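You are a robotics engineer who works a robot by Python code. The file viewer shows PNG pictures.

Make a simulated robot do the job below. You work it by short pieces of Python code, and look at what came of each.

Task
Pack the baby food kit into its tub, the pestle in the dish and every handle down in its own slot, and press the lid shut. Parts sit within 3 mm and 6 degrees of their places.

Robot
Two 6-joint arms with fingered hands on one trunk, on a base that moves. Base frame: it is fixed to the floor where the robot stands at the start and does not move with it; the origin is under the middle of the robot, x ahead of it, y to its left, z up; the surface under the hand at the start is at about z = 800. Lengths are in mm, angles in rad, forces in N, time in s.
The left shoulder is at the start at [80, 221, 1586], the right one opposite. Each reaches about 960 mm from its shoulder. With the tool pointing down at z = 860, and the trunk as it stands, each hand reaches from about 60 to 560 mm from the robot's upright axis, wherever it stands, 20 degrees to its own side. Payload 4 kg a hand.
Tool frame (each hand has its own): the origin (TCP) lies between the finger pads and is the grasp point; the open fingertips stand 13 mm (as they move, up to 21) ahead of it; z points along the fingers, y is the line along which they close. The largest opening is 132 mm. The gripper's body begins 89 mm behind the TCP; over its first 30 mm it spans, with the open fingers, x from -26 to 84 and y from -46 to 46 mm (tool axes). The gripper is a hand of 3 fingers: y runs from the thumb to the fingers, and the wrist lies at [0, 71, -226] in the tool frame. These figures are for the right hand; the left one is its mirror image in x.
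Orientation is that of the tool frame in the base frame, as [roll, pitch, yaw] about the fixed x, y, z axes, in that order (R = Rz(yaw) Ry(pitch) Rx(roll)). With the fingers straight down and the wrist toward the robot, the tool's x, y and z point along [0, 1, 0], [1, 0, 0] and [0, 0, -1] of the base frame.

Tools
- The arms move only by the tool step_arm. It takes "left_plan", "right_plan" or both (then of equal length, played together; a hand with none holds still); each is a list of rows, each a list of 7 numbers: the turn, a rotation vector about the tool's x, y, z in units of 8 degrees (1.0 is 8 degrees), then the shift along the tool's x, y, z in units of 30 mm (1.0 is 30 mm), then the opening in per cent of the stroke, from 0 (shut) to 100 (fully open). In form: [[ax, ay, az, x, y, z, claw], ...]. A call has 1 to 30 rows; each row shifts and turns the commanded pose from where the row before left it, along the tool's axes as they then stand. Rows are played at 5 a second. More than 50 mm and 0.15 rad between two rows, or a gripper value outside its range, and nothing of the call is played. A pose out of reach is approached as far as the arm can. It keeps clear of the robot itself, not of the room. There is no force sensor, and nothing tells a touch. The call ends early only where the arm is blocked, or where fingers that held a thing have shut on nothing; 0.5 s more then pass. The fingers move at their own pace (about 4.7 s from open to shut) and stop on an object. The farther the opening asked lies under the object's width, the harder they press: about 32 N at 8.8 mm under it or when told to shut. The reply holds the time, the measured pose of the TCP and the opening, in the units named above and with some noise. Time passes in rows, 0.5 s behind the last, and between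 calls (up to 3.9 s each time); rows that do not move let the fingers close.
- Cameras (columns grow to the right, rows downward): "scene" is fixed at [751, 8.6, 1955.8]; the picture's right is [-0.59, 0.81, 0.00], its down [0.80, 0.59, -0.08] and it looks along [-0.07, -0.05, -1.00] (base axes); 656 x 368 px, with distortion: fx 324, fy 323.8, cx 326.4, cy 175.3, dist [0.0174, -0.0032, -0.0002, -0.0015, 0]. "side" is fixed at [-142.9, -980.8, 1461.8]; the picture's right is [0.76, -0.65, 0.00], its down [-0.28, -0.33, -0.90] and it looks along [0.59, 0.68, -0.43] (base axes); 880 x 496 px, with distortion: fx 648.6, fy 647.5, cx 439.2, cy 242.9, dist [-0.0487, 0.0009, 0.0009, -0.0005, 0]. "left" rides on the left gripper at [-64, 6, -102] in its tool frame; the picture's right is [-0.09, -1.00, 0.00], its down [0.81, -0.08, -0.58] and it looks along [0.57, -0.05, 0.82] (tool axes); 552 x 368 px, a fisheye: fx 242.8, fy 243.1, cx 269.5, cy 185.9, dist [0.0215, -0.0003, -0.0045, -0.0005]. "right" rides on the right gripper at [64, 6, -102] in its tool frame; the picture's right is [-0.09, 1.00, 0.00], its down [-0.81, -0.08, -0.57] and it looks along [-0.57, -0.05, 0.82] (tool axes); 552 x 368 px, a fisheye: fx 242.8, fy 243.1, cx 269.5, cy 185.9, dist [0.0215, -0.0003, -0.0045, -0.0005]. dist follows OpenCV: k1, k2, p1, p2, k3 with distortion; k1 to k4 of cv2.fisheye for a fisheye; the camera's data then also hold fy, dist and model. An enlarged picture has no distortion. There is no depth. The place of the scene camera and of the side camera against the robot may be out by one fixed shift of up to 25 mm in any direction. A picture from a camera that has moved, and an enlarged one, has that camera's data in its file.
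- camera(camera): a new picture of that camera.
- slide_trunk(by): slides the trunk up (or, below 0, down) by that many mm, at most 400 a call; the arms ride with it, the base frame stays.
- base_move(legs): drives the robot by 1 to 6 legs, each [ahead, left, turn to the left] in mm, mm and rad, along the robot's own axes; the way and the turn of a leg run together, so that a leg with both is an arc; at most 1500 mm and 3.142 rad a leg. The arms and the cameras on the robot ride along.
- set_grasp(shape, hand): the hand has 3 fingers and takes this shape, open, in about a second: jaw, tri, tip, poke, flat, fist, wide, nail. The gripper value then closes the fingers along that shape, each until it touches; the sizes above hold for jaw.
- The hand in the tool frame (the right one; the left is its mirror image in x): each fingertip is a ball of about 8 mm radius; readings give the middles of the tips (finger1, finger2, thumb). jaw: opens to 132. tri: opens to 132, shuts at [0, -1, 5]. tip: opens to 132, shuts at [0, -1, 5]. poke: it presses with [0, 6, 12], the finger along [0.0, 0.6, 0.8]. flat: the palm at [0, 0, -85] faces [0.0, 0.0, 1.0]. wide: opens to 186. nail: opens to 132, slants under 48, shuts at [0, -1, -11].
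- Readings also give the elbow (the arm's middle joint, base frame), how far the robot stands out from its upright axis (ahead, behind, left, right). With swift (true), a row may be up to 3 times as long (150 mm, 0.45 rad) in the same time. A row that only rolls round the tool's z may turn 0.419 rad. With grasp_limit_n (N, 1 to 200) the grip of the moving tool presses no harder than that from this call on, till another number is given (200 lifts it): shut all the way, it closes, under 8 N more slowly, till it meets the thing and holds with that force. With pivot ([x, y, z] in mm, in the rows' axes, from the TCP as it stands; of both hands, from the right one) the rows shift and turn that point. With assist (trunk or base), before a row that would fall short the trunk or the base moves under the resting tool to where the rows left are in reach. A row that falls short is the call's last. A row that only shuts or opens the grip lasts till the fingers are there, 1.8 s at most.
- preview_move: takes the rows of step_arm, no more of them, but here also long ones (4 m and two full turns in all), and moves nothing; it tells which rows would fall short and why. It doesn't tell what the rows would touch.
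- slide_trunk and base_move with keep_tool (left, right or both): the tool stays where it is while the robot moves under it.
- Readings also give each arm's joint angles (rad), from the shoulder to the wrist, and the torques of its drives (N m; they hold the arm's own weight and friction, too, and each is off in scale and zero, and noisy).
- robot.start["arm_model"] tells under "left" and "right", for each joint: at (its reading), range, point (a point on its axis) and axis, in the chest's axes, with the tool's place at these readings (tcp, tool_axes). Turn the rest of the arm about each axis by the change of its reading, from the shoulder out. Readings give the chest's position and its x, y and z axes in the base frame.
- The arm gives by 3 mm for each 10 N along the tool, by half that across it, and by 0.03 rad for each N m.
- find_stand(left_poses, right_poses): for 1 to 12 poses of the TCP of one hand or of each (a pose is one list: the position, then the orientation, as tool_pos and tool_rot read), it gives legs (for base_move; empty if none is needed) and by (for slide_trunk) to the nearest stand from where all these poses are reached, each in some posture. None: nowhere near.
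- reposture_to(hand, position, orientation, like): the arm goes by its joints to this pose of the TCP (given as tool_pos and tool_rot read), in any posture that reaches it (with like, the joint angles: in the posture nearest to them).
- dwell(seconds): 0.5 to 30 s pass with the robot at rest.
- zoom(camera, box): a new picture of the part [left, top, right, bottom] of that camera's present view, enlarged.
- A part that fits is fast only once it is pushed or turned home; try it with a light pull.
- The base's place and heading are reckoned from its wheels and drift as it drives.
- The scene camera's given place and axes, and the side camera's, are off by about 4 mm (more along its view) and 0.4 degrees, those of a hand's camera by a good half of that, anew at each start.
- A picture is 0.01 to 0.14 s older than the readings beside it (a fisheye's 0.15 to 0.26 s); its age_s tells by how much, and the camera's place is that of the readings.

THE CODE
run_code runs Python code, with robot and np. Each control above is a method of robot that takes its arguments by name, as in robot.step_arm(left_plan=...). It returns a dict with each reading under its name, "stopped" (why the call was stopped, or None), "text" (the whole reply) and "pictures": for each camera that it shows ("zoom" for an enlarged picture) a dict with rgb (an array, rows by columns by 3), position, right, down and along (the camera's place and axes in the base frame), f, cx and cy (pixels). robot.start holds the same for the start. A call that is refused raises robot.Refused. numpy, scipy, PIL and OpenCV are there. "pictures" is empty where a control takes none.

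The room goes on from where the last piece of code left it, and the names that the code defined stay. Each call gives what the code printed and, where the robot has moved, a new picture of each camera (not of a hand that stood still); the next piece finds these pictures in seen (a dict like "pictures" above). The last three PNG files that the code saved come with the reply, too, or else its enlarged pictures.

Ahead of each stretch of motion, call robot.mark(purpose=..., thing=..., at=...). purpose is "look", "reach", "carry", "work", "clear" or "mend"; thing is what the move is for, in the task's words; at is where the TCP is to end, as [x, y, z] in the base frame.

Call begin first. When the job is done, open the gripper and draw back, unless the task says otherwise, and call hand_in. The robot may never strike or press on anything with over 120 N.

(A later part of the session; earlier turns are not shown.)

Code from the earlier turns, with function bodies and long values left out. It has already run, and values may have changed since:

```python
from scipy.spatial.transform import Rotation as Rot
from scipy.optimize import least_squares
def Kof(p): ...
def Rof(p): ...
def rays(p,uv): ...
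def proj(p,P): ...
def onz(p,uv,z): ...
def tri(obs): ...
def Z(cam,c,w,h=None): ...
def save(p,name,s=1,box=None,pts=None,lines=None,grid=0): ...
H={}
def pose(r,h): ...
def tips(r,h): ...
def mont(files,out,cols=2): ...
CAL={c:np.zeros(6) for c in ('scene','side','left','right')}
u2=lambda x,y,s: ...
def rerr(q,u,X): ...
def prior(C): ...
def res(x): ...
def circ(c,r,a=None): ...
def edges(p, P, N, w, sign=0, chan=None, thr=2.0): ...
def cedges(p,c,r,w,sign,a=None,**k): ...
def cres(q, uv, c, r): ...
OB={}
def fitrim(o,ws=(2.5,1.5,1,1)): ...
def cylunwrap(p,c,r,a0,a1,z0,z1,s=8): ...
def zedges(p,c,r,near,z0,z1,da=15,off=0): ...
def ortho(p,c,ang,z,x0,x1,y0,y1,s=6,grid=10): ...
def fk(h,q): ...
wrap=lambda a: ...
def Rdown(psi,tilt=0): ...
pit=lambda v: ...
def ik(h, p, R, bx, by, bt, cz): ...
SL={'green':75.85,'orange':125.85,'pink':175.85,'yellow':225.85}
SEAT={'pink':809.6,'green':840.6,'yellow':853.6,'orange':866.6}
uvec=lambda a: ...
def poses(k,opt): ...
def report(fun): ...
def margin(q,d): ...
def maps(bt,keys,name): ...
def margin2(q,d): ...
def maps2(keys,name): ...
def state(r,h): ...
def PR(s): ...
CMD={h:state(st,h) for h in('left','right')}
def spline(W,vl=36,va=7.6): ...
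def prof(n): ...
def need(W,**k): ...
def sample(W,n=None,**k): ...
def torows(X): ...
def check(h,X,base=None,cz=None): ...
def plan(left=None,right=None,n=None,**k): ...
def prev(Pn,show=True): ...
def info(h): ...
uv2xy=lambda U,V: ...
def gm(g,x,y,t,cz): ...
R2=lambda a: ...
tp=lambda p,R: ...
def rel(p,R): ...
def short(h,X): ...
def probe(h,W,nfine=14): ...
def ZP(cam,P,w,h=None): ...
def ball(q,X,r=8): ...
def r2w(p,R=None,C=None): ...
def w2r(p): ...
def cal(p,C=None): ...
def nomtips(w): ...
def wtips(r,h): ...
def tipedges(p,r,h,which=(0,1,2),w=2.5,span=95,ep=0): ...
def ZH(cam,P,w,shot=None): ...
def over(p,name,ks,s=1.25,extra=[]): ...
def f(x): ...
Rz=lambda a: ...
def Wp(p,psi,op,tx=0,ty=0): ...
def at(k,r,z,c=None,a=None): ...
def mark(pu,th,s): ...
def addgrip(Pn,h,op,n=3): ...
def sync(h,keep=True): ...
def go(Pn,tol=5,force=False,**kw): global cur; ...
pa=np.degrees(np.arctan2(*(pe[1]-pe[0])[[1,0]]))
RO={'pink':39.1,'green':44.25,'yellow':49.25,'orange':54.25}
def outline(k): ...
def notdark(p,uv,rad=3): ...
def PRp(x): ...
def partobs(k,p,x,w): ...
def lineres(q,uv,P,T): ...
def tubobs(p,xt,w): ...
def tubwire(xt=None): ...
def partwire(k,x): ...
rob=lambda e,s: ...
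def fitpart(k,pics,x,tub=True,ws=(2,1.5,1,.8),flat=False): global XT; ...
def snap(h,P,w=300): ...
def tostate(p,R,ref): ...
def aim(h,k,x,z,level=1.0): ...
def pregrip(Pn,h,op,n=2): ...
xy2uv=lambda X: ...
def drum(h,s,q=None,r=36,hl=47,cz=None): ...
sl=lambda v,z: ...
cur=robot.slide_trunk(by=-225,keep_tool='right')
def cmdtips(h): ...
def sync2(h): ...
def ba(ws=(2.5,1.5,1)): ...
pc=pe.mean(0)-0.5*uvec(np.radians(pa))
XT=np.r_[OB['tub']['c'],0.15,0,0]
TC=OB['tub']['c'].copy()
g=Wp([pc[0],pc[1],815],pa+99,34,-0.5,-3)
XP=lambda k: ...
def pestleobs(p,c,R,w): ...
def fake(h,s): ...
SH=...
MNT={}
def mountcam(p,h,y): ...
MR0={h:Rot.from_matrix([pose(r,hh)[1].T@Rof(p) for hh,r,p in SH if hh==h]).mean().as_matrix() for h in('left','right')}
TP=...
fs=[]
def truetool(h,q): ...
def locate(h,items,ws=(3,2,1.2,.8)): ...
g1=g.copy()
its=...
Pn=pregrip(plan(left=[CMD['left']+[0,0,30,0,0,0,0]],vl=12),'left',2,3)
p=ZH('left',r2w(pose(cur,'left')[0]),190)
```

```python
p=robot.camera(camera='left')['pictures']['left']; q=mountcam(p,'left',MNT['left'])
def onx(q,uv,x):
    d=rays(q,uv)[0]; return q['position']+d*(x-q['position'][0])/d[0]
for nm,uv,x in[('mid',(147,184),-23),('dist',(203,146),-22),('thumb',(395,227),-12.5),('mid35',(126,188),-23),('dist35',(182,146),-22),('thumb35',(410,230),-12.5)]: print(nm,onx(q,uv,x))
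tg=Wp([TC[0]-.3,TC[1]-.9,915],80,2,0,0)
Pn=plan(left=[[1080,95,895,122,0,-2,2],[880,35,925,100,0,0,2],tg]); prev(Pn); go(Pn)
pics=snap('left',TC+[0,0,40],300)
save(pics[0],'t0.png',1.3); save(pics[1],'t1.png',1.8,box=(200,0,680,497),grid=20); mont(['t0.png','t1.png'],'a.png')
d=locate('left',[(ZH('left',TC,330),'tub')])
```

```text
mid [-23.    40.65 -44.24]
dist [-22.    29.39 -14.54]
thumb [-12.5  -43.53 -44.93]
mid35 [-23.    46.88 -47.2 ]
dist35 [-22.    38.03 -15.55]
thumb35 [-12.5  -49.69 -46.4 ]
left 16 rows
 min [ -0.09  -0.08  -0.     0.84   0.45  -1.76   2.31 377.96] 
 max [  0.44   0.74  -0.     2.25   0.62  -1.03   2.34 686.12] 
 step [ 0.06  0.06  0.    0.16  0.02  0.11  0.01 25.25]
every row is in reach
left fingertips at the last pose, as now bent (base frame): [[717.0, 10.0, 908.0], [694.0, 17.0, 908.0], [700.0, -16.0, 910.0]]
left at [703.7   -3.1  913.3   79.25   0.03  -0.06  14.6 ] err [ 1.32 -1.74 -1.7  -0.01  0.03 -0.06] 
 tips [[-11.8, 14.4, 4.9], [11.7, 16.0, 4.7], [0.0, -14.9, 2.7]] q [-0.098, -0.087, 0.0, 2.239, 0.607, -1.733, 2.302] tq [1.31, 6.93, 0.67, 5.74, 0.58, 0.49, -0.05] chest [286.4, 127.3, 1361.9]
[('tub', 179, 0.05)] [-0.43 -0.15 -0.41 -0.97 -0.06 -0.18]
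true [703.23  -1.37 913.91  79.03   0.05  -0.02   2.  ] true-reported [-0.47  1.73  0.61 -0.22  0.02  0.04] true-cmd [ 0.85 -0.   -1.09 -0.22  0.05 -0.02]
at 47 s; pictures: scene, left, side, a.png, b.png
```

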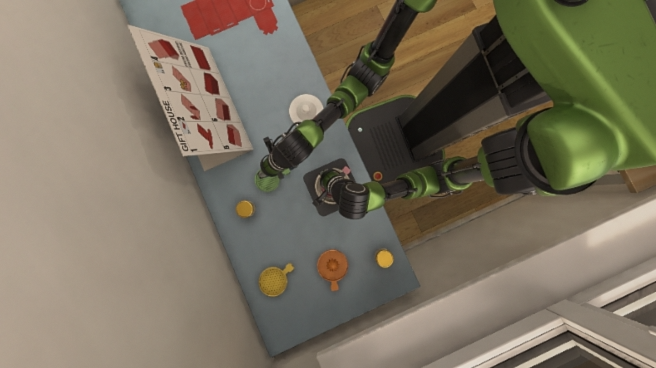

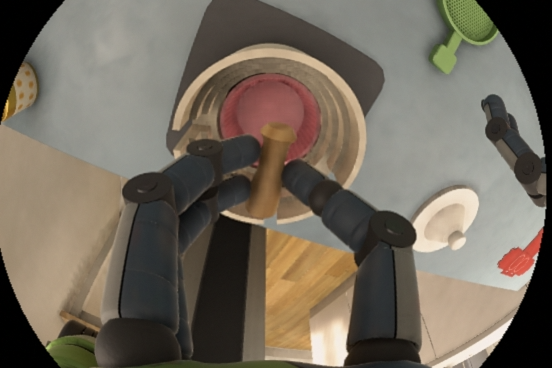

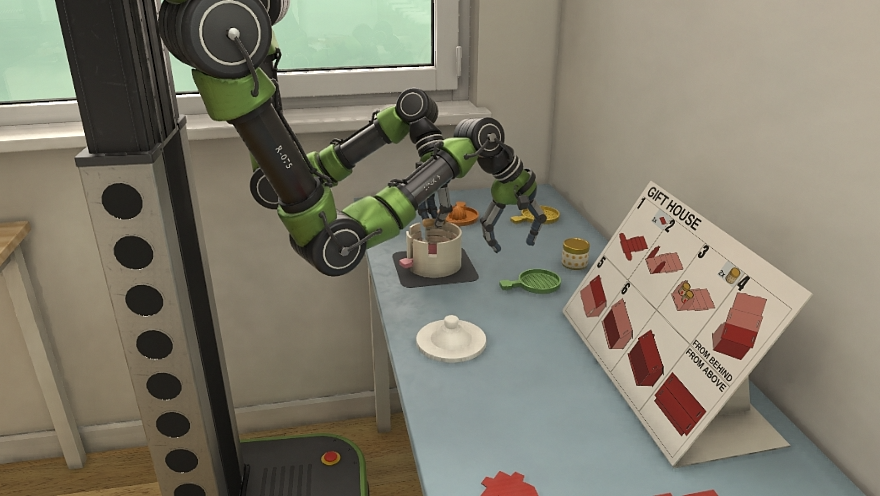

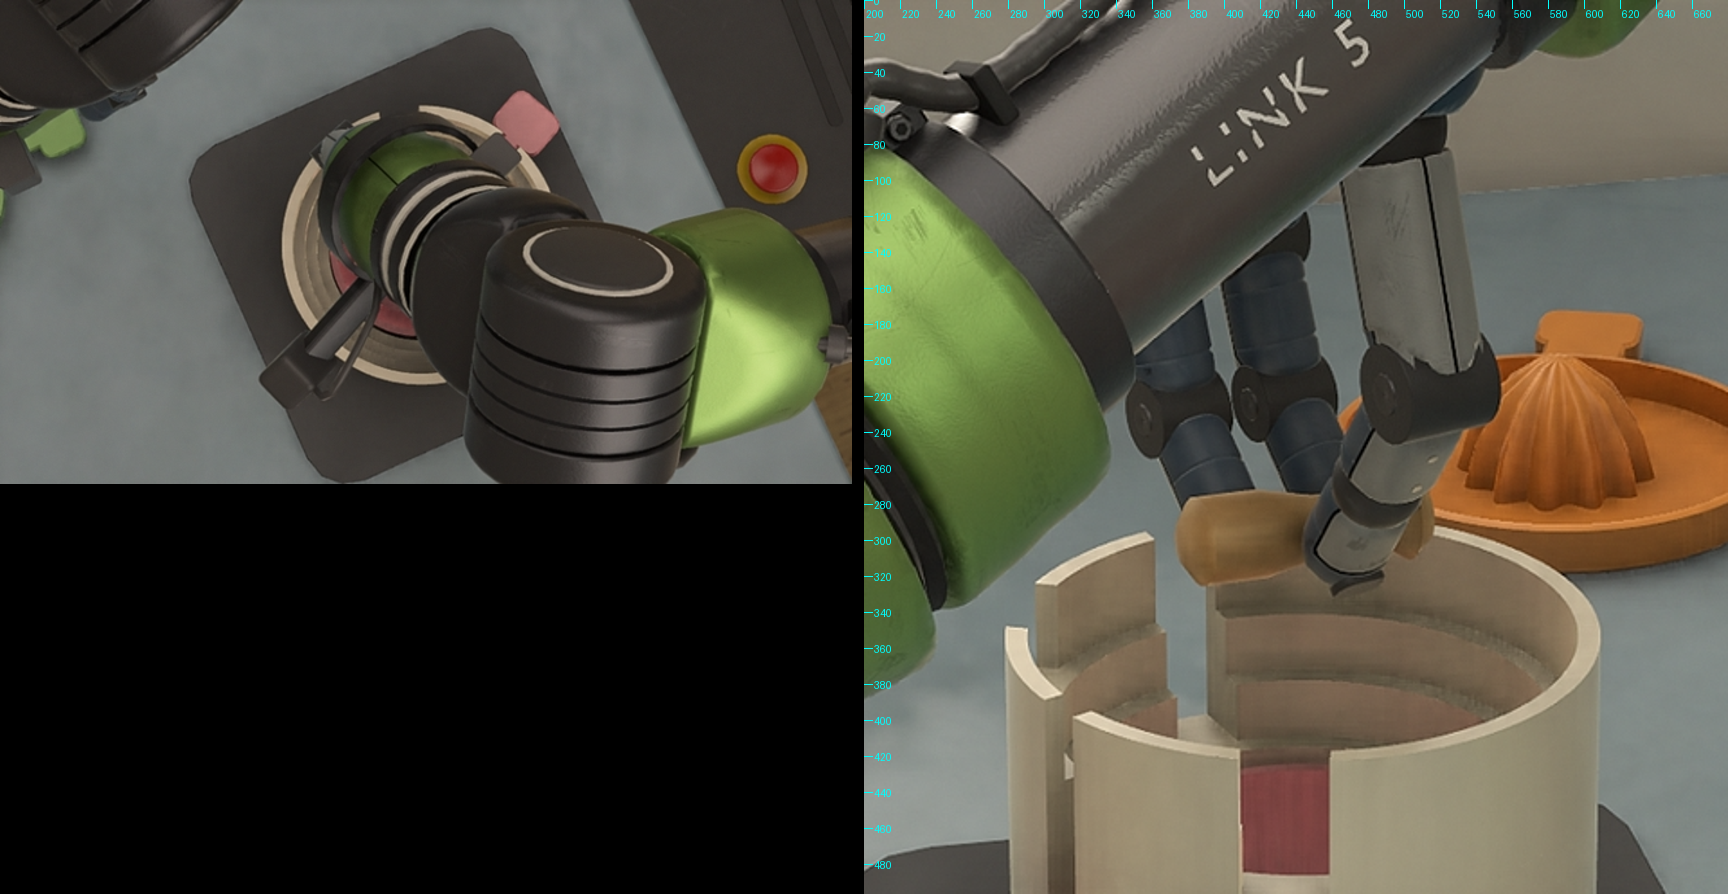

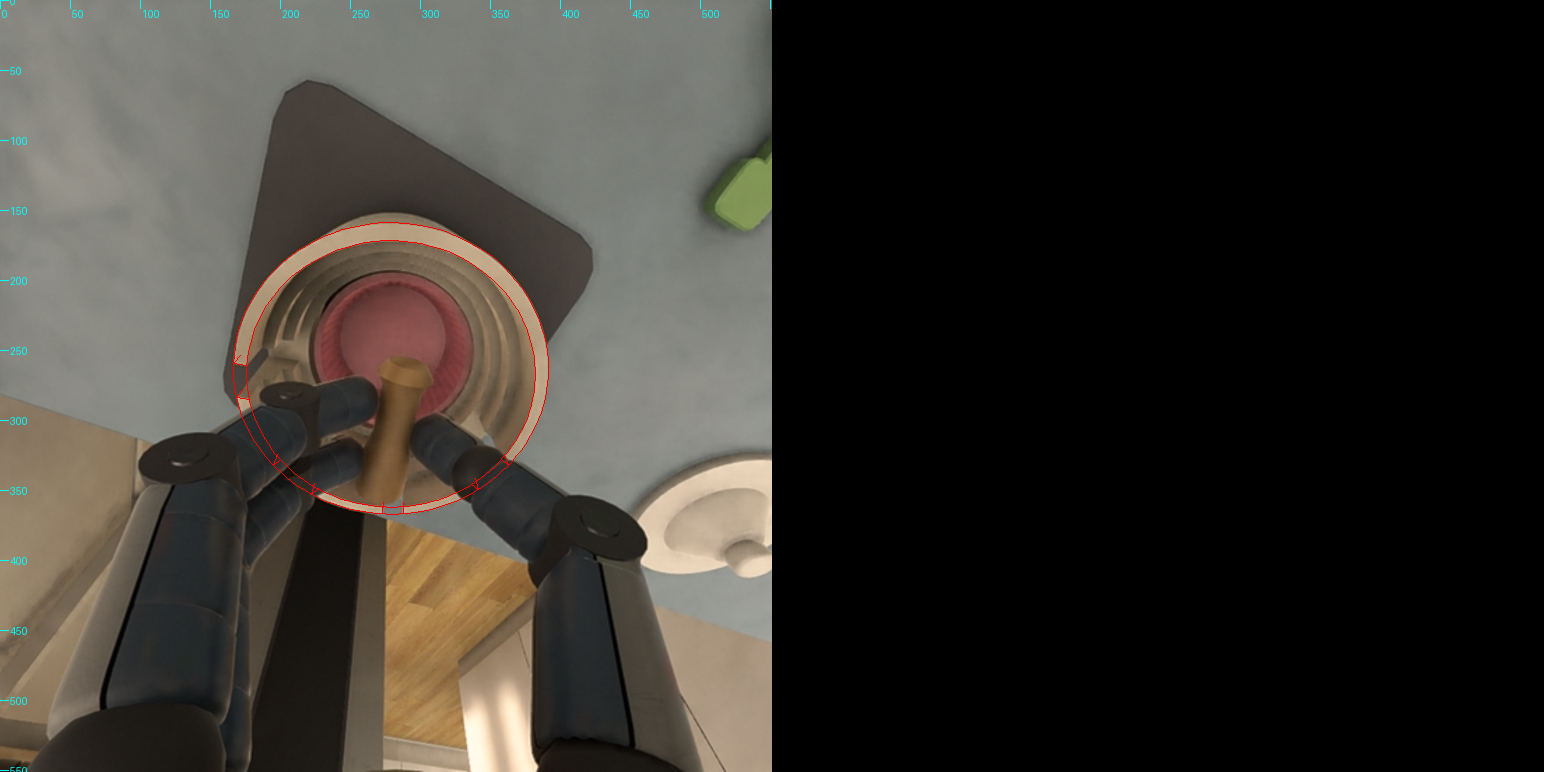

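```python
t=CMD['left'].copy(); t[0]-=0.7; t[2]=850.5
go(plan(left=[t],vl=14))
d=locate('left',[(ZH('left',TC,360),'tub')])
```

```text
left at [702.4   -2.5  849.2   79.25   0.03  -0.06  14.6 ] err [ 0.72 -1.14 -1.3  -0.01  0.03 -0.06] 
 tips [[-11.8, 14.4, 4.9], [11.7, 16.0, 4.7], [0.0, -14.9, 2.7]] q [-0.098, -0.155, 0.0, 2.103, 0.599, -1.564, 2.187] tq [1.06, 4.95, 0.62, 6.08, 0.55, 0.39, -0.05] chest [286.3, 127.4, 1361.9]
[('tub', 145, 0.05)] [ 0.17  0.64 -0.67 -2.09 -0.1  -1.4 ]
true [703.46  -0.88 850.39  79.07   0.01  -0.01   2.  ] true-reported [ 1.06  1.62  1.19 -0.19 -0.02  0.05] true-cmd [ 1.77  0.48 -0.11 -0.19  0.01 -0.01]
at 49 s; pictures: scene, left, side, b.png
```

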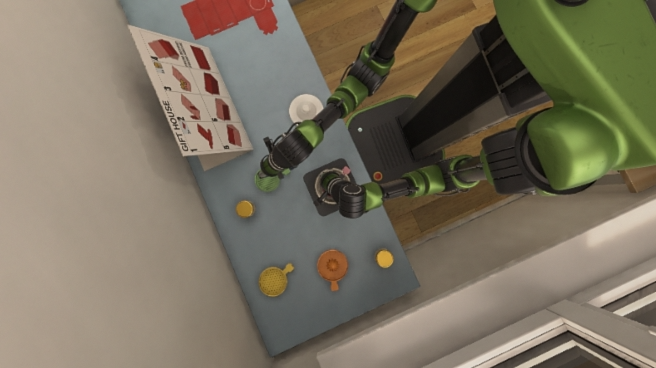

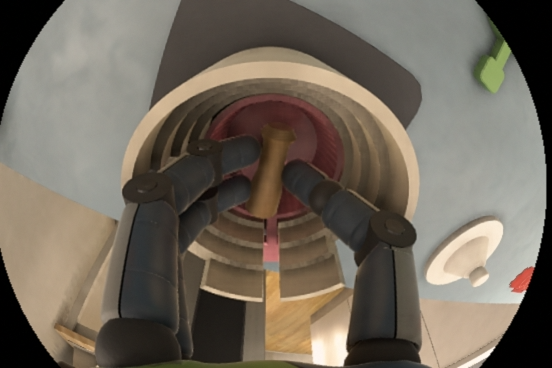

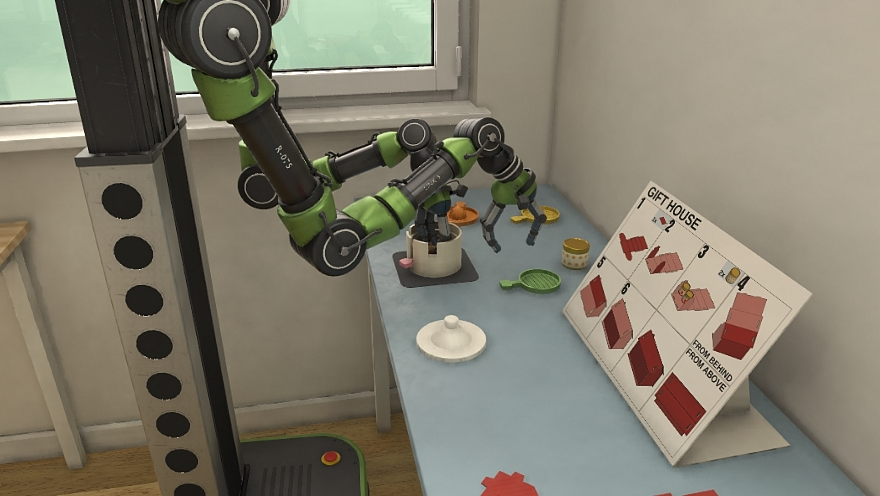

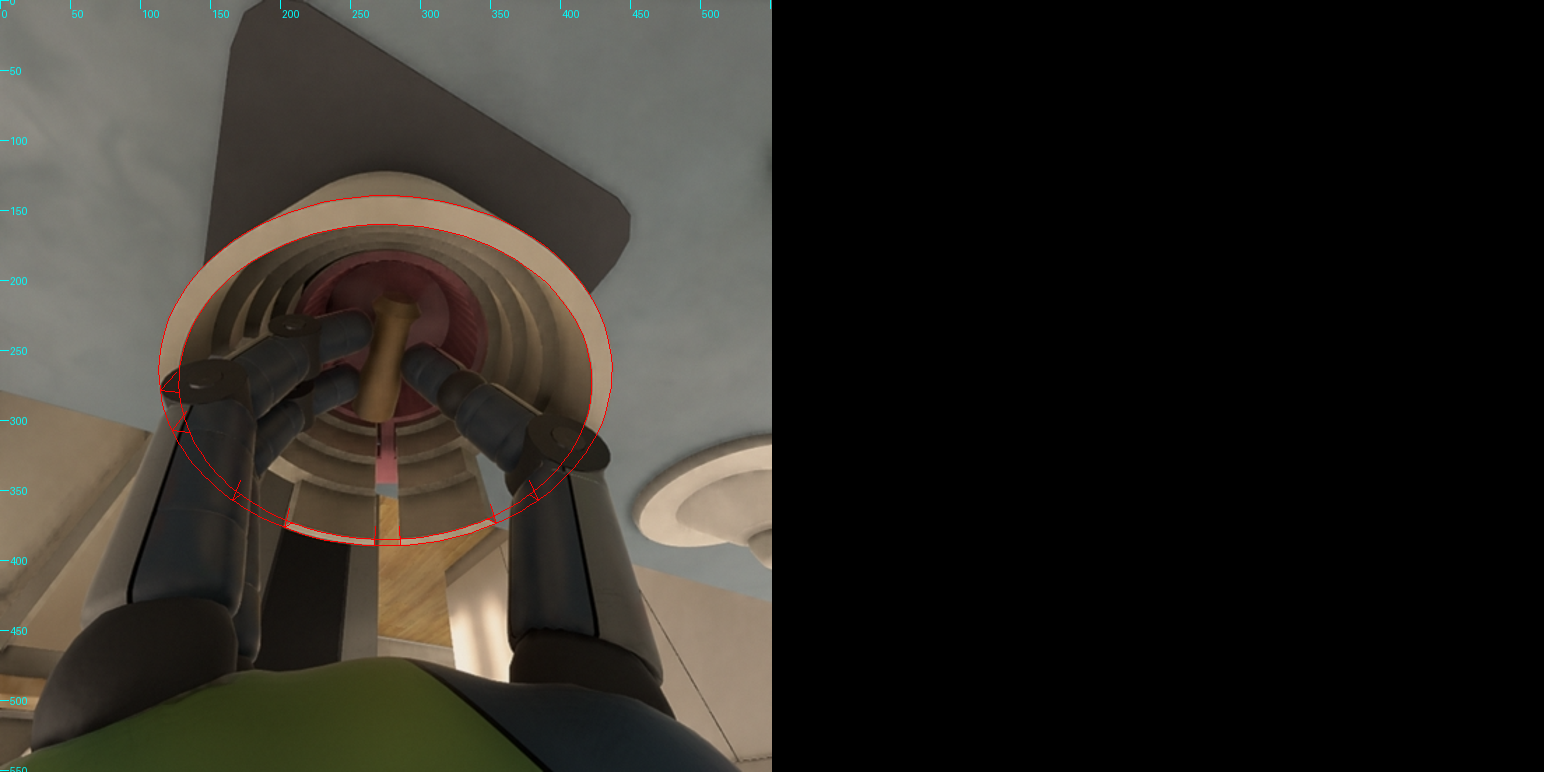

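```python
def grip(h,op,n=1,**kw):
    X=np.repeat(CMD[h][None],n+1,0); X[1:,6]=op; return go({h:X},**kw)
mark('clear','pestle',CMD['left']+[0,0,165,0,0,0,0]); grip('left',21,2)
save(ZH('left',TC-[0,0,60],200),'a.png',1.5)
for cz in(1585,1555,1540,1525,1510,1495):
    print(cz)
    for k,h in(('green','right'),('yellow','left'),('orange','left')):
        a=np.degrees(OB[k]['a']); r=(RO[k]-3+86)/2
        Q=check(h,[Wp(at(k,r,z),a,50,2) for z in(816,850)]+[Wp(at(k,r,z,TC,np.radians(SL[k])),SL[k],50,2) for z in(910,SEAT[k]+16)],cz=cz)
        print(' ',k,'q6',Q[:,5],'q7',Q[:,6],'d',Q[:,7].round(),'q5',Q[:,4])
```

```text
left at [702.3   -2.3  849.2   79.25   0.03  -0.06  18.3 ] err [ 0.62 -0.94 -1.3  -0.01  0.03 -0.06] 
 tips [[-12.5, 17.1, 5.5], [12.3, 17.8, 5.3], [-0.1, -16.5, 3.6]] q [-0.098, -0.155, 0.0, 2.105, 0.599, -1.564, 2.187] tq [1.18, 5.61, 0.76, 6.74, 0.62, 0.31, -0.02] chest [286.3, 127.4, 1361.9]
1585
  green q6 [-0.39 -0.55 -1.58 -1.5 ] q7 [-2.04 -2.32 -0.73 -0.68] d [715. 689. 720. 755.] q5 [-0.82 -0.56 -0.54 -0.54]
  yellow q6 [-0.18 -0.2  -1.79 -1.69] q7 [-2.5  -2.58 -1.16 -1.08] d [751. 726. 591. 622.] q5 [-0.55 -0.47 -0.66 -0.65]
  orange q6 [-1.52 -1.55 -0.7  -0.62] q7 [0.55 0.56 2.87 2.85] d [782. 759. 490. 515.] q5 [0.46 0.45 0.18 0.2 ]
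1555
  green q6 [-0.54 -0.66 -1.78 -1.52] q7 [-2.3  -2.43 -0.85 -0.7 ] d [692. 668. 702. 735.] q5 [-0.58 -0.47 -0.55 -0.54]
  yellow q6 [-0.2  -0.44 -1.86 -1.76] q7 [-2.57 -2.84 -1.22 -1.14] d [729. 706. 569. 599.] q5 [-0.48 -0.22 -0.68 -0.66]
  orange q6 [-1.55 -1.58 -0.78 -0.7 ] q7 [0.56 0.58 2.89 2.87] d [761. 739. 463. 488.] q5 [0.45 0.45 0.17 0.18]
1540
  green q6 [-0.6  -0.71 -1.84 -1.54] q7 [-2.37 -2.47 -0.89 -0.7 ] d [681. 657. 693. 726.] q5 [-0.52 -0.44 -0.56 -0.54]
  yellow q6 [-0.29 -0.51 -1.89 -1.8 ] q7 [-2.73 -2.88 -1.25 -1.17] d [719. 696. 558. 588.] q5 [-0.33 -0.19 -0.69 -0.67]
  orange q6 [-1.56 -1.59 -0.82 -0.74] q7 [0.57 0.58 2.9  2.88] d [751. 729. 450. 474.] q5 [0.45 0.45 0.16 0.17]
1525
  green q6 [-0.65 -0.76 -1.89 -1.65] q7 [-2.42 -2.5  -0.92 -0.77] d [670. 647. 685. 716.] q5 [-0.48 -0.42 -0.57 -0.54]
  yellow q6 [-0.41 -0.58 -1.93 -1.84] q7 [-2.83 -2.9  -1.27 -1.2 ] d [709. 686. 547. 576.] q5 [-0.23 -0.17 -0.7  -0.67]
  orange q6 [-1.57 -1.66 -0.86 -0.78] q7 [0.58 0.62 2.91 2.89] d [741. 720. 437. 461.] q5 [0.45 0.46 0.15 0.17]
1510
  green q6 [-0.7  -0.81 -1.93 -1.74] q7 [-2.46 -2.53 -0.95 -0.83] d [660. 636. 676. 707.] q5 [-0.45 -0.4  -0.58 -0.55]
  yellow q6 [-0.49 -0.64 -1.96 -1.87] q7 [-2.87 -2.92 -1.31 -1.22] d [699. 676. 537. 565.] q5 [-0.19 -0.15 -0.71 -0.68]
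  orange q6 [-1.59 -1.78 -0.9  -0.82] q7 [0.58 0.68 2.92 2.9 ] d [732. 711. 423. 448.] q5 [0.45 0.47 0.15 0.16]
1495
  green q6 [-0.75 -0.85 -1.98 -1.8 ] q7 [-2.49 -2.55 -0.98 -0.87] d [649. 626. 668. 698.] q5 [-0.42 -0.38 -0.59 -0.56]
  yellow q6 [-0.56 -0.69 -1.99 -1.9 ] q7 [-2.89 -2.93 -1.34 -1.25] d [689. 667. 527. 555.] q5 [-0.17 -0.14 -0.72 -0.69]
  orange q6 [-1.6  -1.85 -0.94 -0.87] q7 [0.59 0.72 2.93 2.91] d [722. 702. 410. 434.] q5 [0.45 0.47 0.14 0.15]
at 50 s; pictures: scene, left, side, a.png
```

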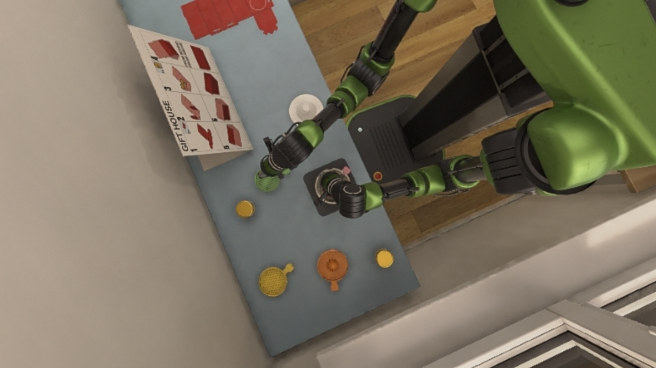

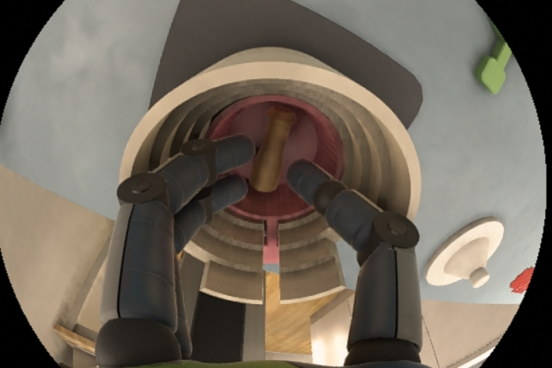

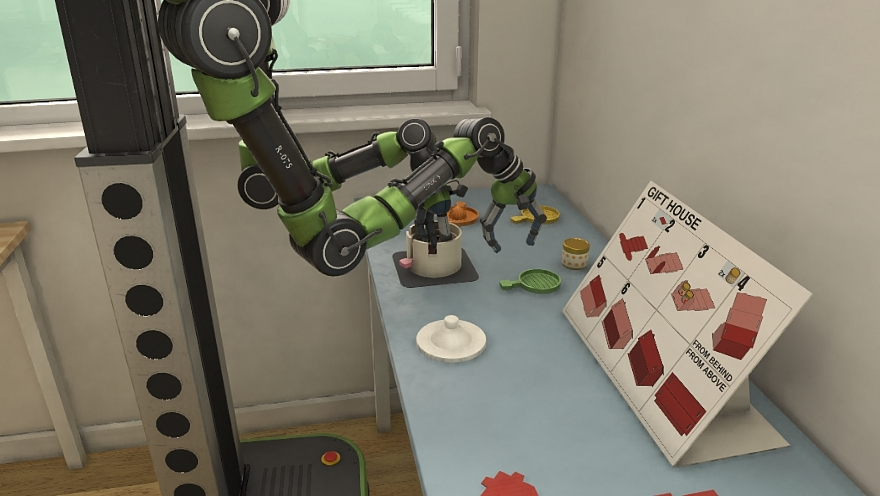

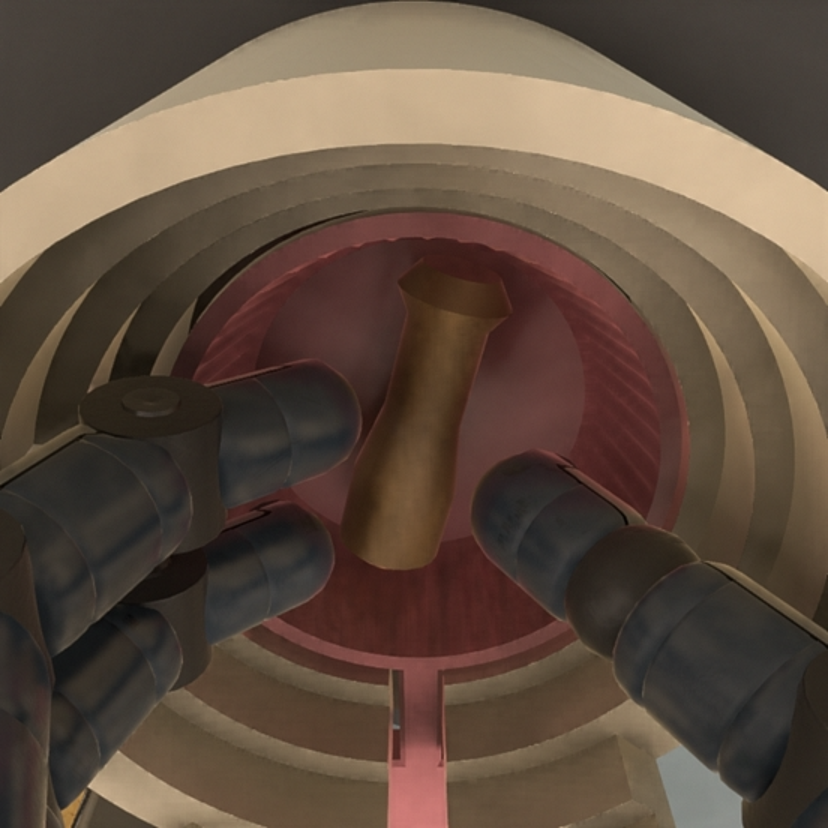

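```python
d=locate('left',[(ZH('left',TC,360),'tub')])
p=ZP('side',TC,147); q=cal(p); save(p,'a.png',3.5,box=(250,100,650,400),lines=[proj(q,l) for l in tubwire()[2:]])
```

```text
[('tub', 149, 0.04)] [ 0.31 -0.24  0.59 -1.47 -0.03 -1.42]
true [703.4   -0.89 848.81  79.07   0.04  -0.05  21.  ] true-reported [ 1.1   1.41 -0.39 -0.18  0.    0.01] true-cmd [ 1.72  0.48 -1.69 -0.19  0.04 -0.05]
at 50 s; pictures: b.png, a.png
```

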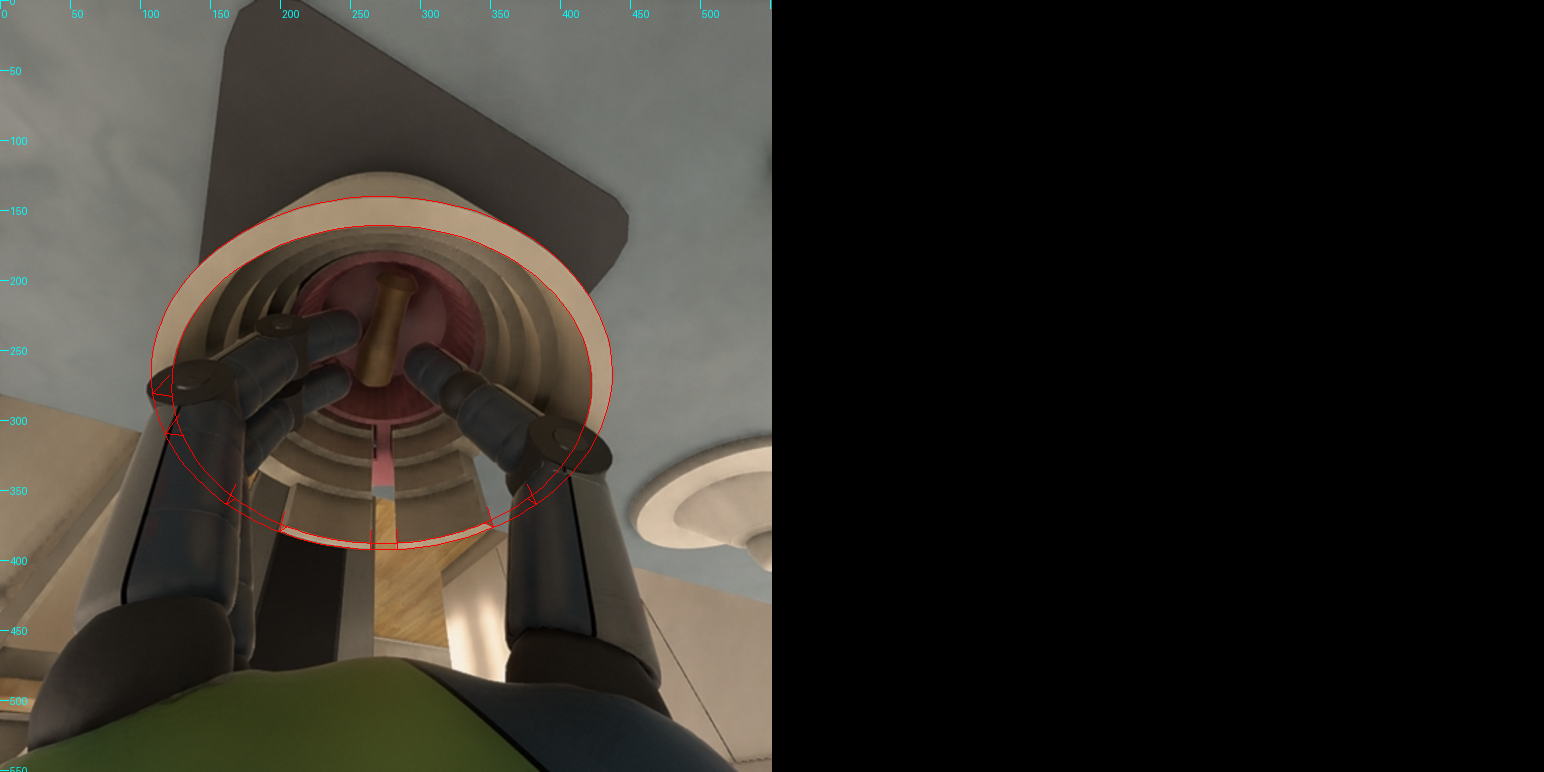

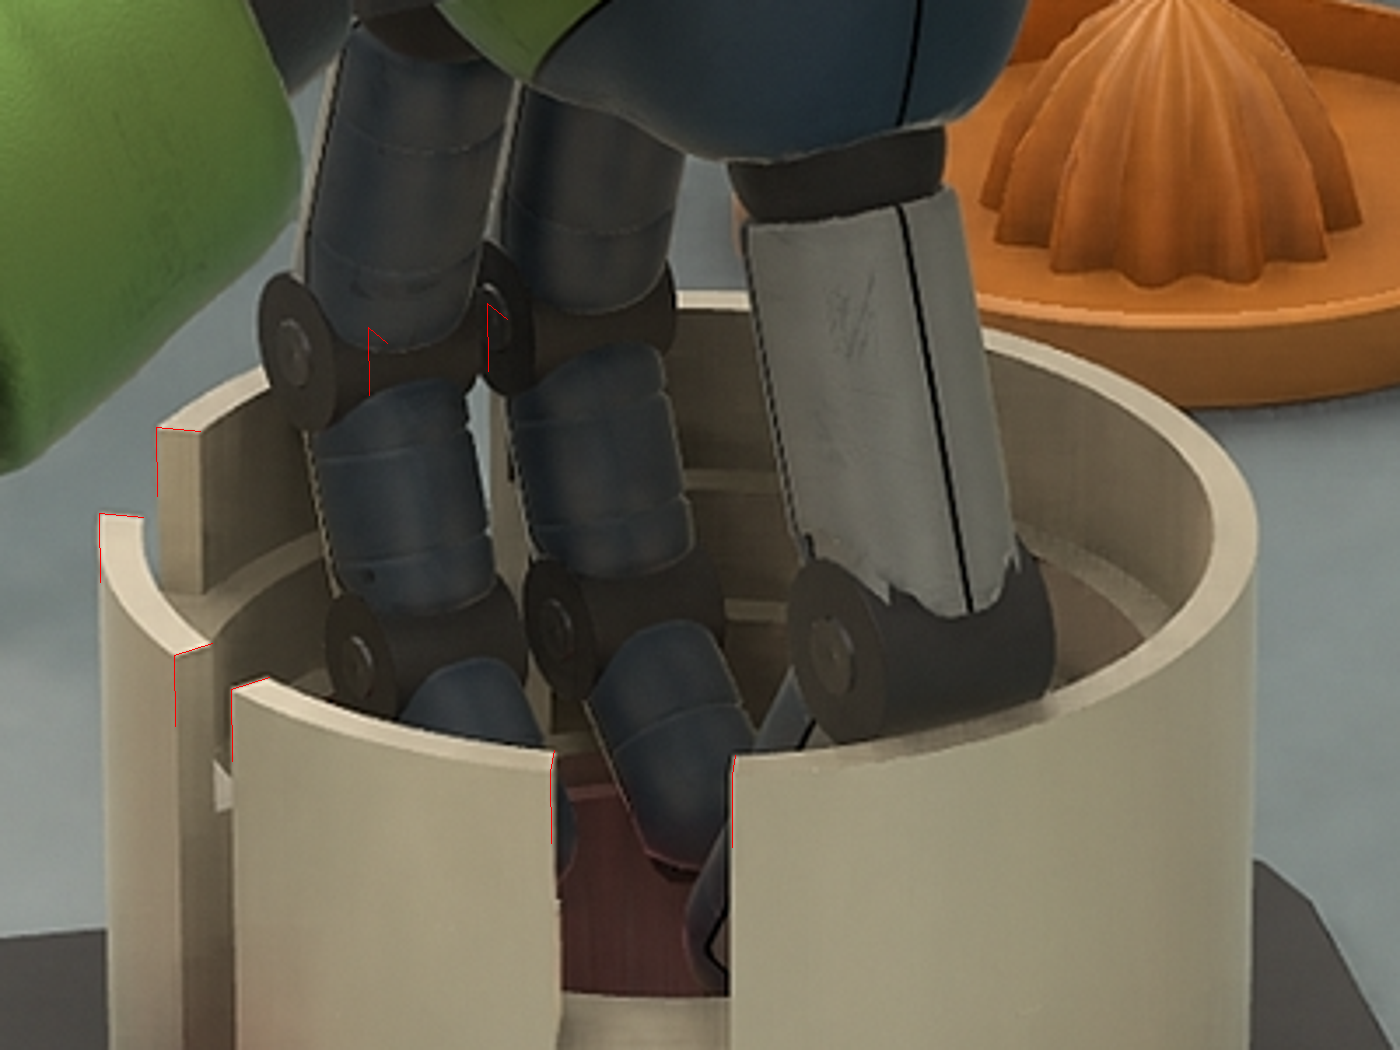

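```python
cur=robot.slide_trunk(by=159,keep_tool='right'); sync2('left'); sync2('right'); print(cur['chest position'],CMD)
def hold(Pn,n=2): return {h:np.r_[X,np.repeat(X[-1:],n,0)] for h,X in Pn.items()}
pics=[ZP('scene',TC,109),ZH('left',TC-[0,0,60],110)]
save(pics[0],'t0.png',2,box=(130,0,530,373)); save(pics[1],'t1.png',1.35); mont(['t0.png','t1.png'],'a.png')
d=locate('right',[(ZH('right',OB['green']['c']+[-18,10,0],180),'green')])
ya=np.degrees(OB['yellow']['a'])-360
yh=Wp(at('yellow',66,880),ya,52,3)
Pl=plan(left=[[800,70,990,30,-14,0,52],[930,100,975,-30,-16,0,52],[990,85,950,-100,0,0,52],yh]); prev(Pl); print(check('left',Pl['left'])[::2])
```

```text
left cmd-meas [-1.62  0.19  1.24]
right cmd-meas [1.13 1.45 1.12]
[287.1, 126.9, 1518.7] {'left': array([ 702.48,   -1.51, 1008.24,   79.25,    0.03,   -0.06,   21.  ]), 'right': array([ 761.83, -174.95,  905.22,  151.29,    1.87,    0.17,   58.  ])}
[('green', 188, 0.09)] [ 0.16  0.63  1.41  0.21  1.42 -2.76]
true [ 762.22 -176.27  903.18  151.28    1.92   -0.01   58.  ] true-reported [ 1.52  0.13 -0.92 -0.    0.05 -0.18] true-cmd [ 0.38 -1.32 -2.04 -0.    0.05 -0.18]
left 39 rows
 min [ -0.09  -0.15   0.     1.03  -0.72  -2.27  -2.93 417.87] 
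 max [  0.25   0.52   0.     2.12   0.61  -0.7    2.19 660.96] 
 step [ 0.03  0.04  0.    0.07  0.11  0.1   0.19 13.  ]
left hand would fall short: row 6, 7, 8, 9, 10, 11, 12, 13, 14, 15, 16, 17, 18, 19, 20, 21, 22, 23, 24, 25, 26, 27, 28, 29, 30 (row 6: joint 5 at its end (1 is at the shoulder); short by 31.0 mm and 0.244 rad; another posture of the arm reaches the last pose; with assist the robot looks for a place from which the rows are in reach)
left fingertips at the last pose, as now bent (base frame): [[1016.0, 59.0, 875.0], [1011.0, 35.0, 875.0], [1049.0, 37.0, 878.0]]
[[ -0.09  -0.15  -0.     2.12   0.6   -1.59   2.19 417.87]
 [ -0.05  -0.12  -0.     2.08   0.61  -1.7    2.07 428.39]
 [ -0.    -0.05  -0.     2.02   0.59  -1.89   1.82 447.68]
 [  0.04  -0.01  -0.     1.96   0.53  -2.03   1.53 464.65]
 [  0.09   0.04   0.     1.89   0.45  -2.14   1.21 483.16]
 [  0.14   0.11   0.     1.8    0.35  -2.23   0.85 506.57]
 [  0.19   0.18   0.     1.69   0.2   -2.27   0.47 532.35]
 [  0.23   0.25   0.     1.59   0.04  -2.26   0.1  557.3 ]
 [  0.25   0.31   0.     1.5   -0.1   -2.22  -0.25 577.51]
 [  0.25   0.37   0.     1.39  -0.24  -2.16  -0.56 599.73]
 [  0.22   0.44   0.     1.26  -0.38  -2.09  -0.82 624.26]
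 [  0.19   0.5    0.     1.15  -0.52  -2.    -1.04 644.01]
 [  0.15   0.52   0.     1.08  -0.63  -1.87  -1.24 654.48]
 [  0.13   0.51   0.     1.08  -0.69  -1.72  -1.43 654.77]
 [  0.12   0.48   0.     1.1   -0.72  -1.55  -1.61 651.91]
 [  0.12   0.45   0.     1.11  -0.7   -1.37  -1.8  648.89]
 [  0.13   0.42   0.     1.13  -0.66  -1.18  -2.01 647.04]
 [  0.14   0.4    0.     1.12  -0.56  -0.99  -2.25 647.73]
 [  0.17   0.39   0.     1.09  -0.39  -0.83  -2.55 652.11]
 [  0.19   0.4    0.     1.05  -0.19  -0.72  -2.86 659.16]]
at 53 s; pictures: scene, left, side, a.png, b.png
```

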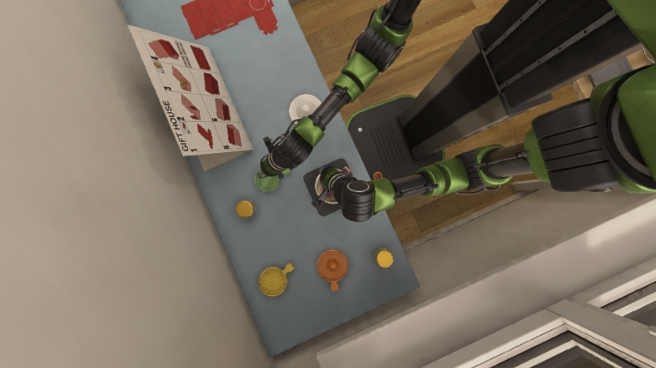

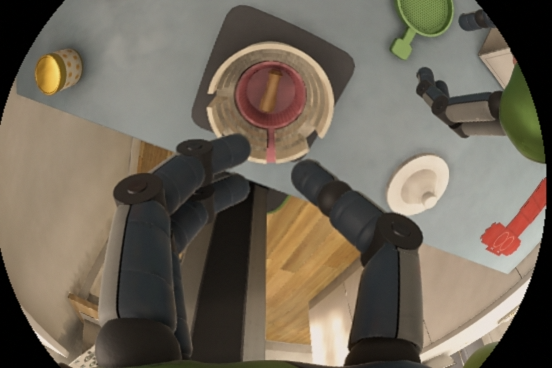

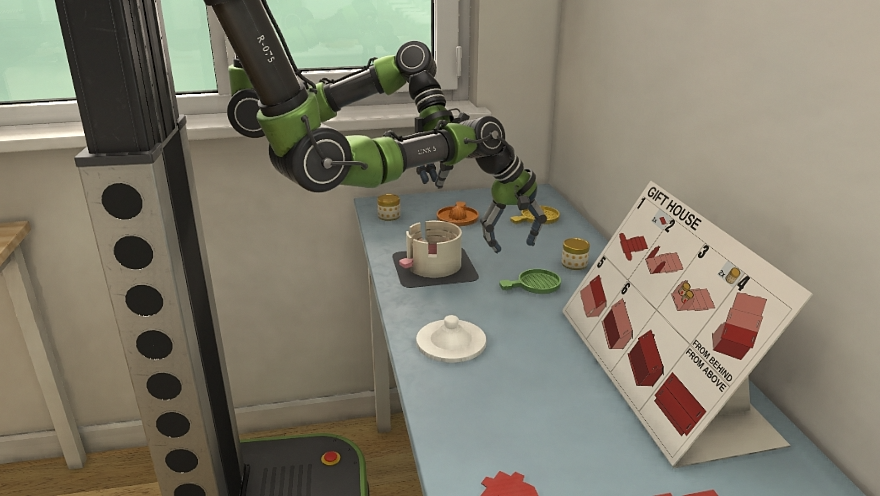

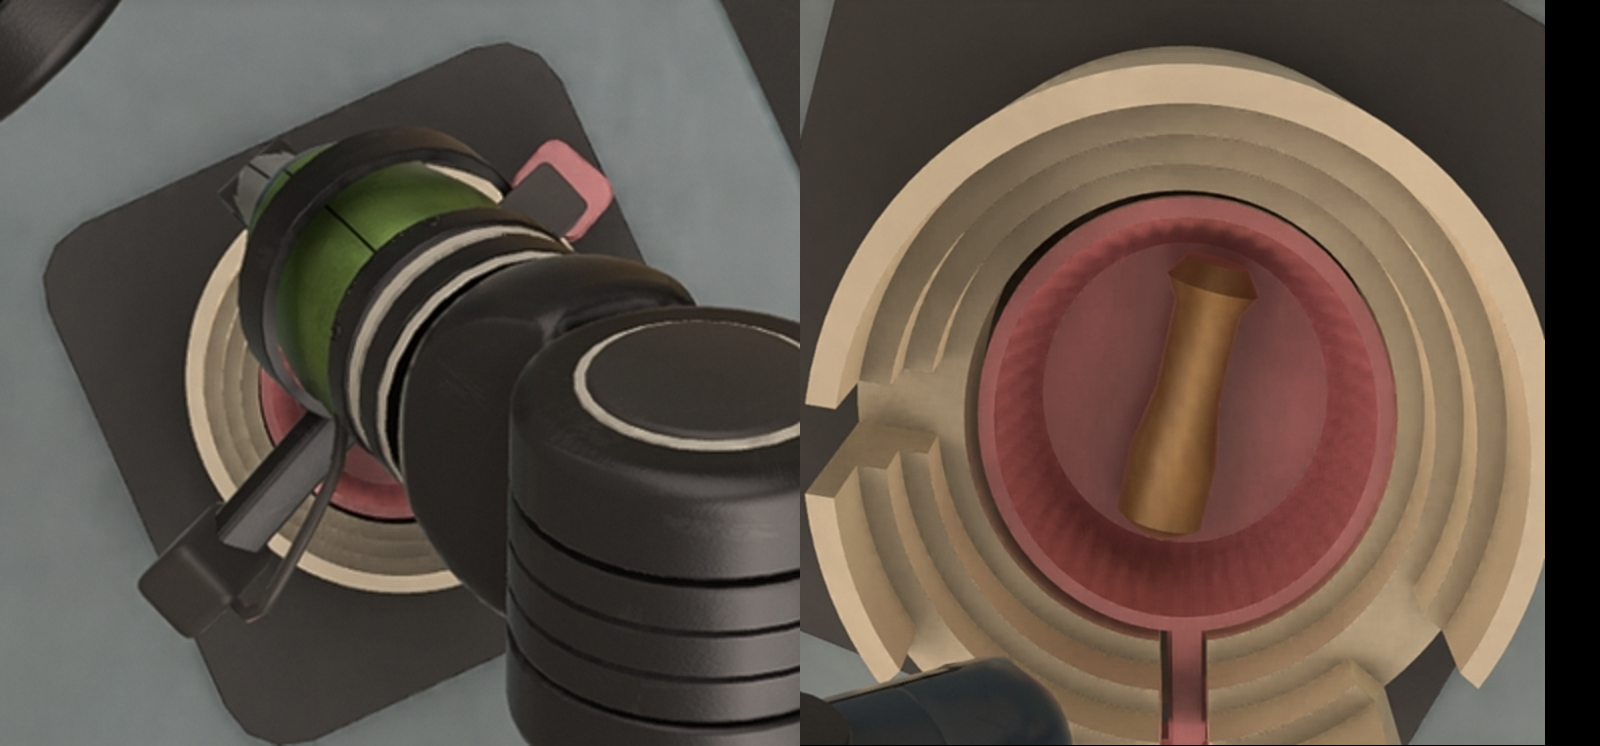

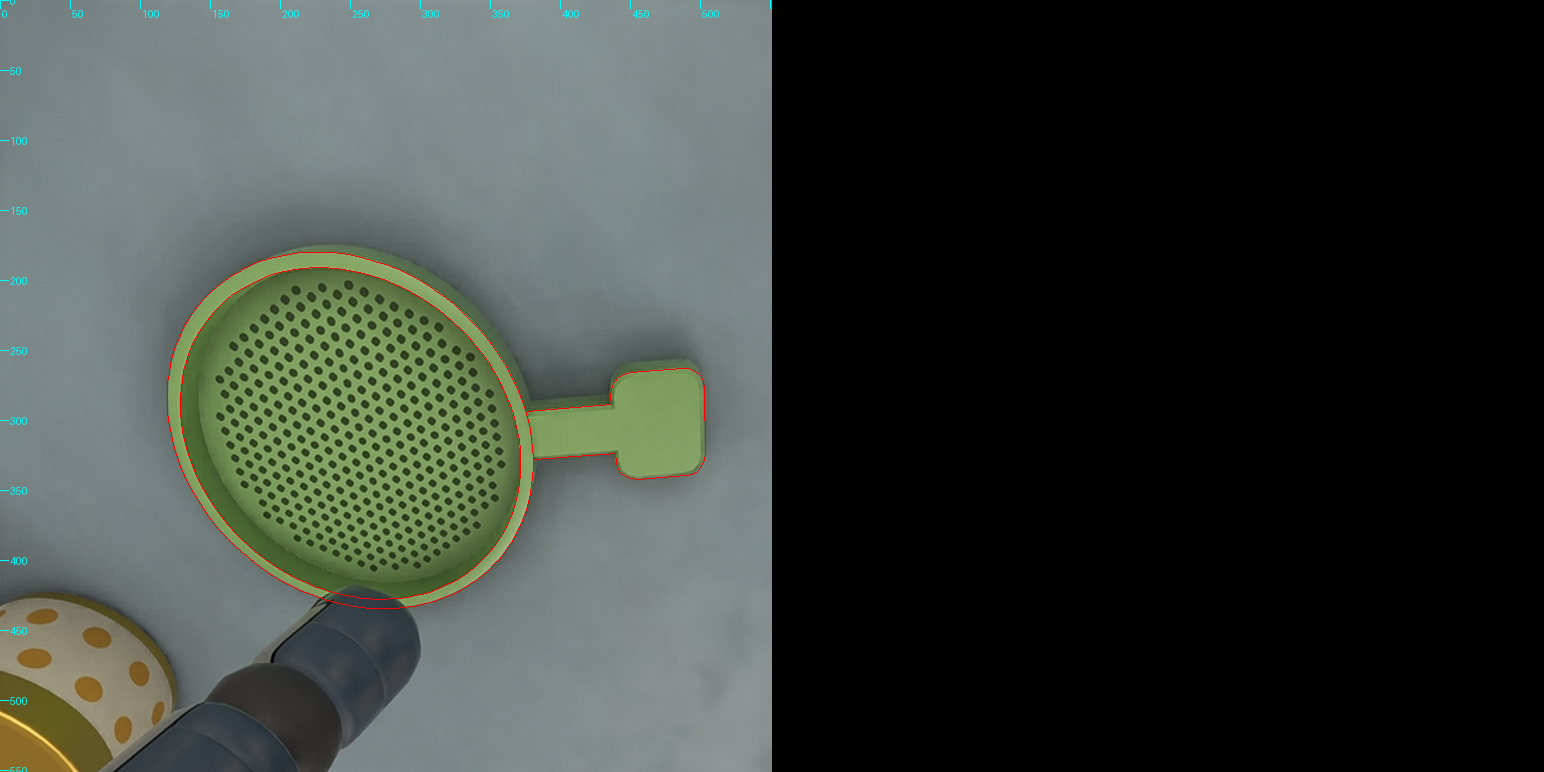

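```python
ga=np.degrees(OB['green']['a']); g=Wp(at('green',63.2,815.5),ga,58,1.6)
Pn=plan(left=[[850,55,950,58,-8,0,52],[965,80,905,-20,-16,0,52],[1000,70,895,-100,-3,0,52],yh],right=[g+[0,0,20,0,0,0,0]],va=8.2); prev(Pn)
mark('reach','sieve',g); go(hold(Pn,1))
d=locate('right',[(ZH('right',OB['green']['c']+[-20,11,0],280),'green')])
```

```text
left 38 rows
 min [ -0.09  -0.15   0.     0.75  -0.7   -1.99  -2.93 417.87] 
 max [  0.24   0.62   0.     2.12   0.63  -0.7    2.19 694.98] 
 step [ 0.06  0.07  0.    0.12  0.13  0.09  0.21 28.49]
right 38 rows
 min [ -0.52   0.23   0.     1.09  -0.42  -0.95  -2.6  605.56] 
 max [ -0.52   0.28   0.     1.36  -0.35  -0.74  -2.49 653.2 ] 
 step [0.   0.   0.   0.01 0.   0.01 0.   1.37]
every row is in reach
left fingertips at the last pose, as now bent (base frame): [[1016.0, 58.0, 875.0], [1011.0, 35.0, 875.0], [1049.0, 37.0, 878.0]]
right fingertips at the last pose, as now bent (base frame): [[726.0, -169.0, 830.0], [738.0, -149.0, 830.0], [796.0, -195.0, 834.0]]
left at [1030.7    42.5   880.6   165.21    3.01    0.11   51.9 ] err [0.83 1.02 0.6  0.15 0.01 0.11] 
 tips [[-12.3, 33.9, 4.7], [11.3, 34.2, 5.6], [-0.6, -34.9, 4.1]] q [0.187, 0.407, 0.0, 1.021, -0.159, -0.684, -2.911] tq [1.13, 15.78, 0.97, 6.77, -0.07, 0.54, 0.02] chest [287.5, 126.8, 1518.7]
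right at [ 763.9  -177.    837.4   150.77    1.81    0.17   57.  ] err [ 1.   -0.57  1.9  -0.24  0.21  0.17] 
 tips [[12.1, 36.7, 4.7], [-11.4, 36.6, 5.4], [0.5, -37.6, 3.4]] q [-0.511, 0.281, 0.0, 1.082, -0.436, -0.726, -2.478] tq [-1.03, 12.84, -0.18, 6.96, -0.3, 0.35, 0.09] chest [287.5, 126.8, 1518.7]
[('green', 162, 0.11)] [ 0.34  0.57  0.73  0.12  1.12 -3.3 ]
true [ 764.42 -176.65  836.43  150.88    1.84    0.13   58.  ] true-reported [ 0.52  0.35 -0.97  0.11  0.03 -0.04] true-cmd [ 1.53 -0.22  0.93 -0.13  0.24  0.13]
at 62 s; pictures: scene, right, left, side, b.png
```

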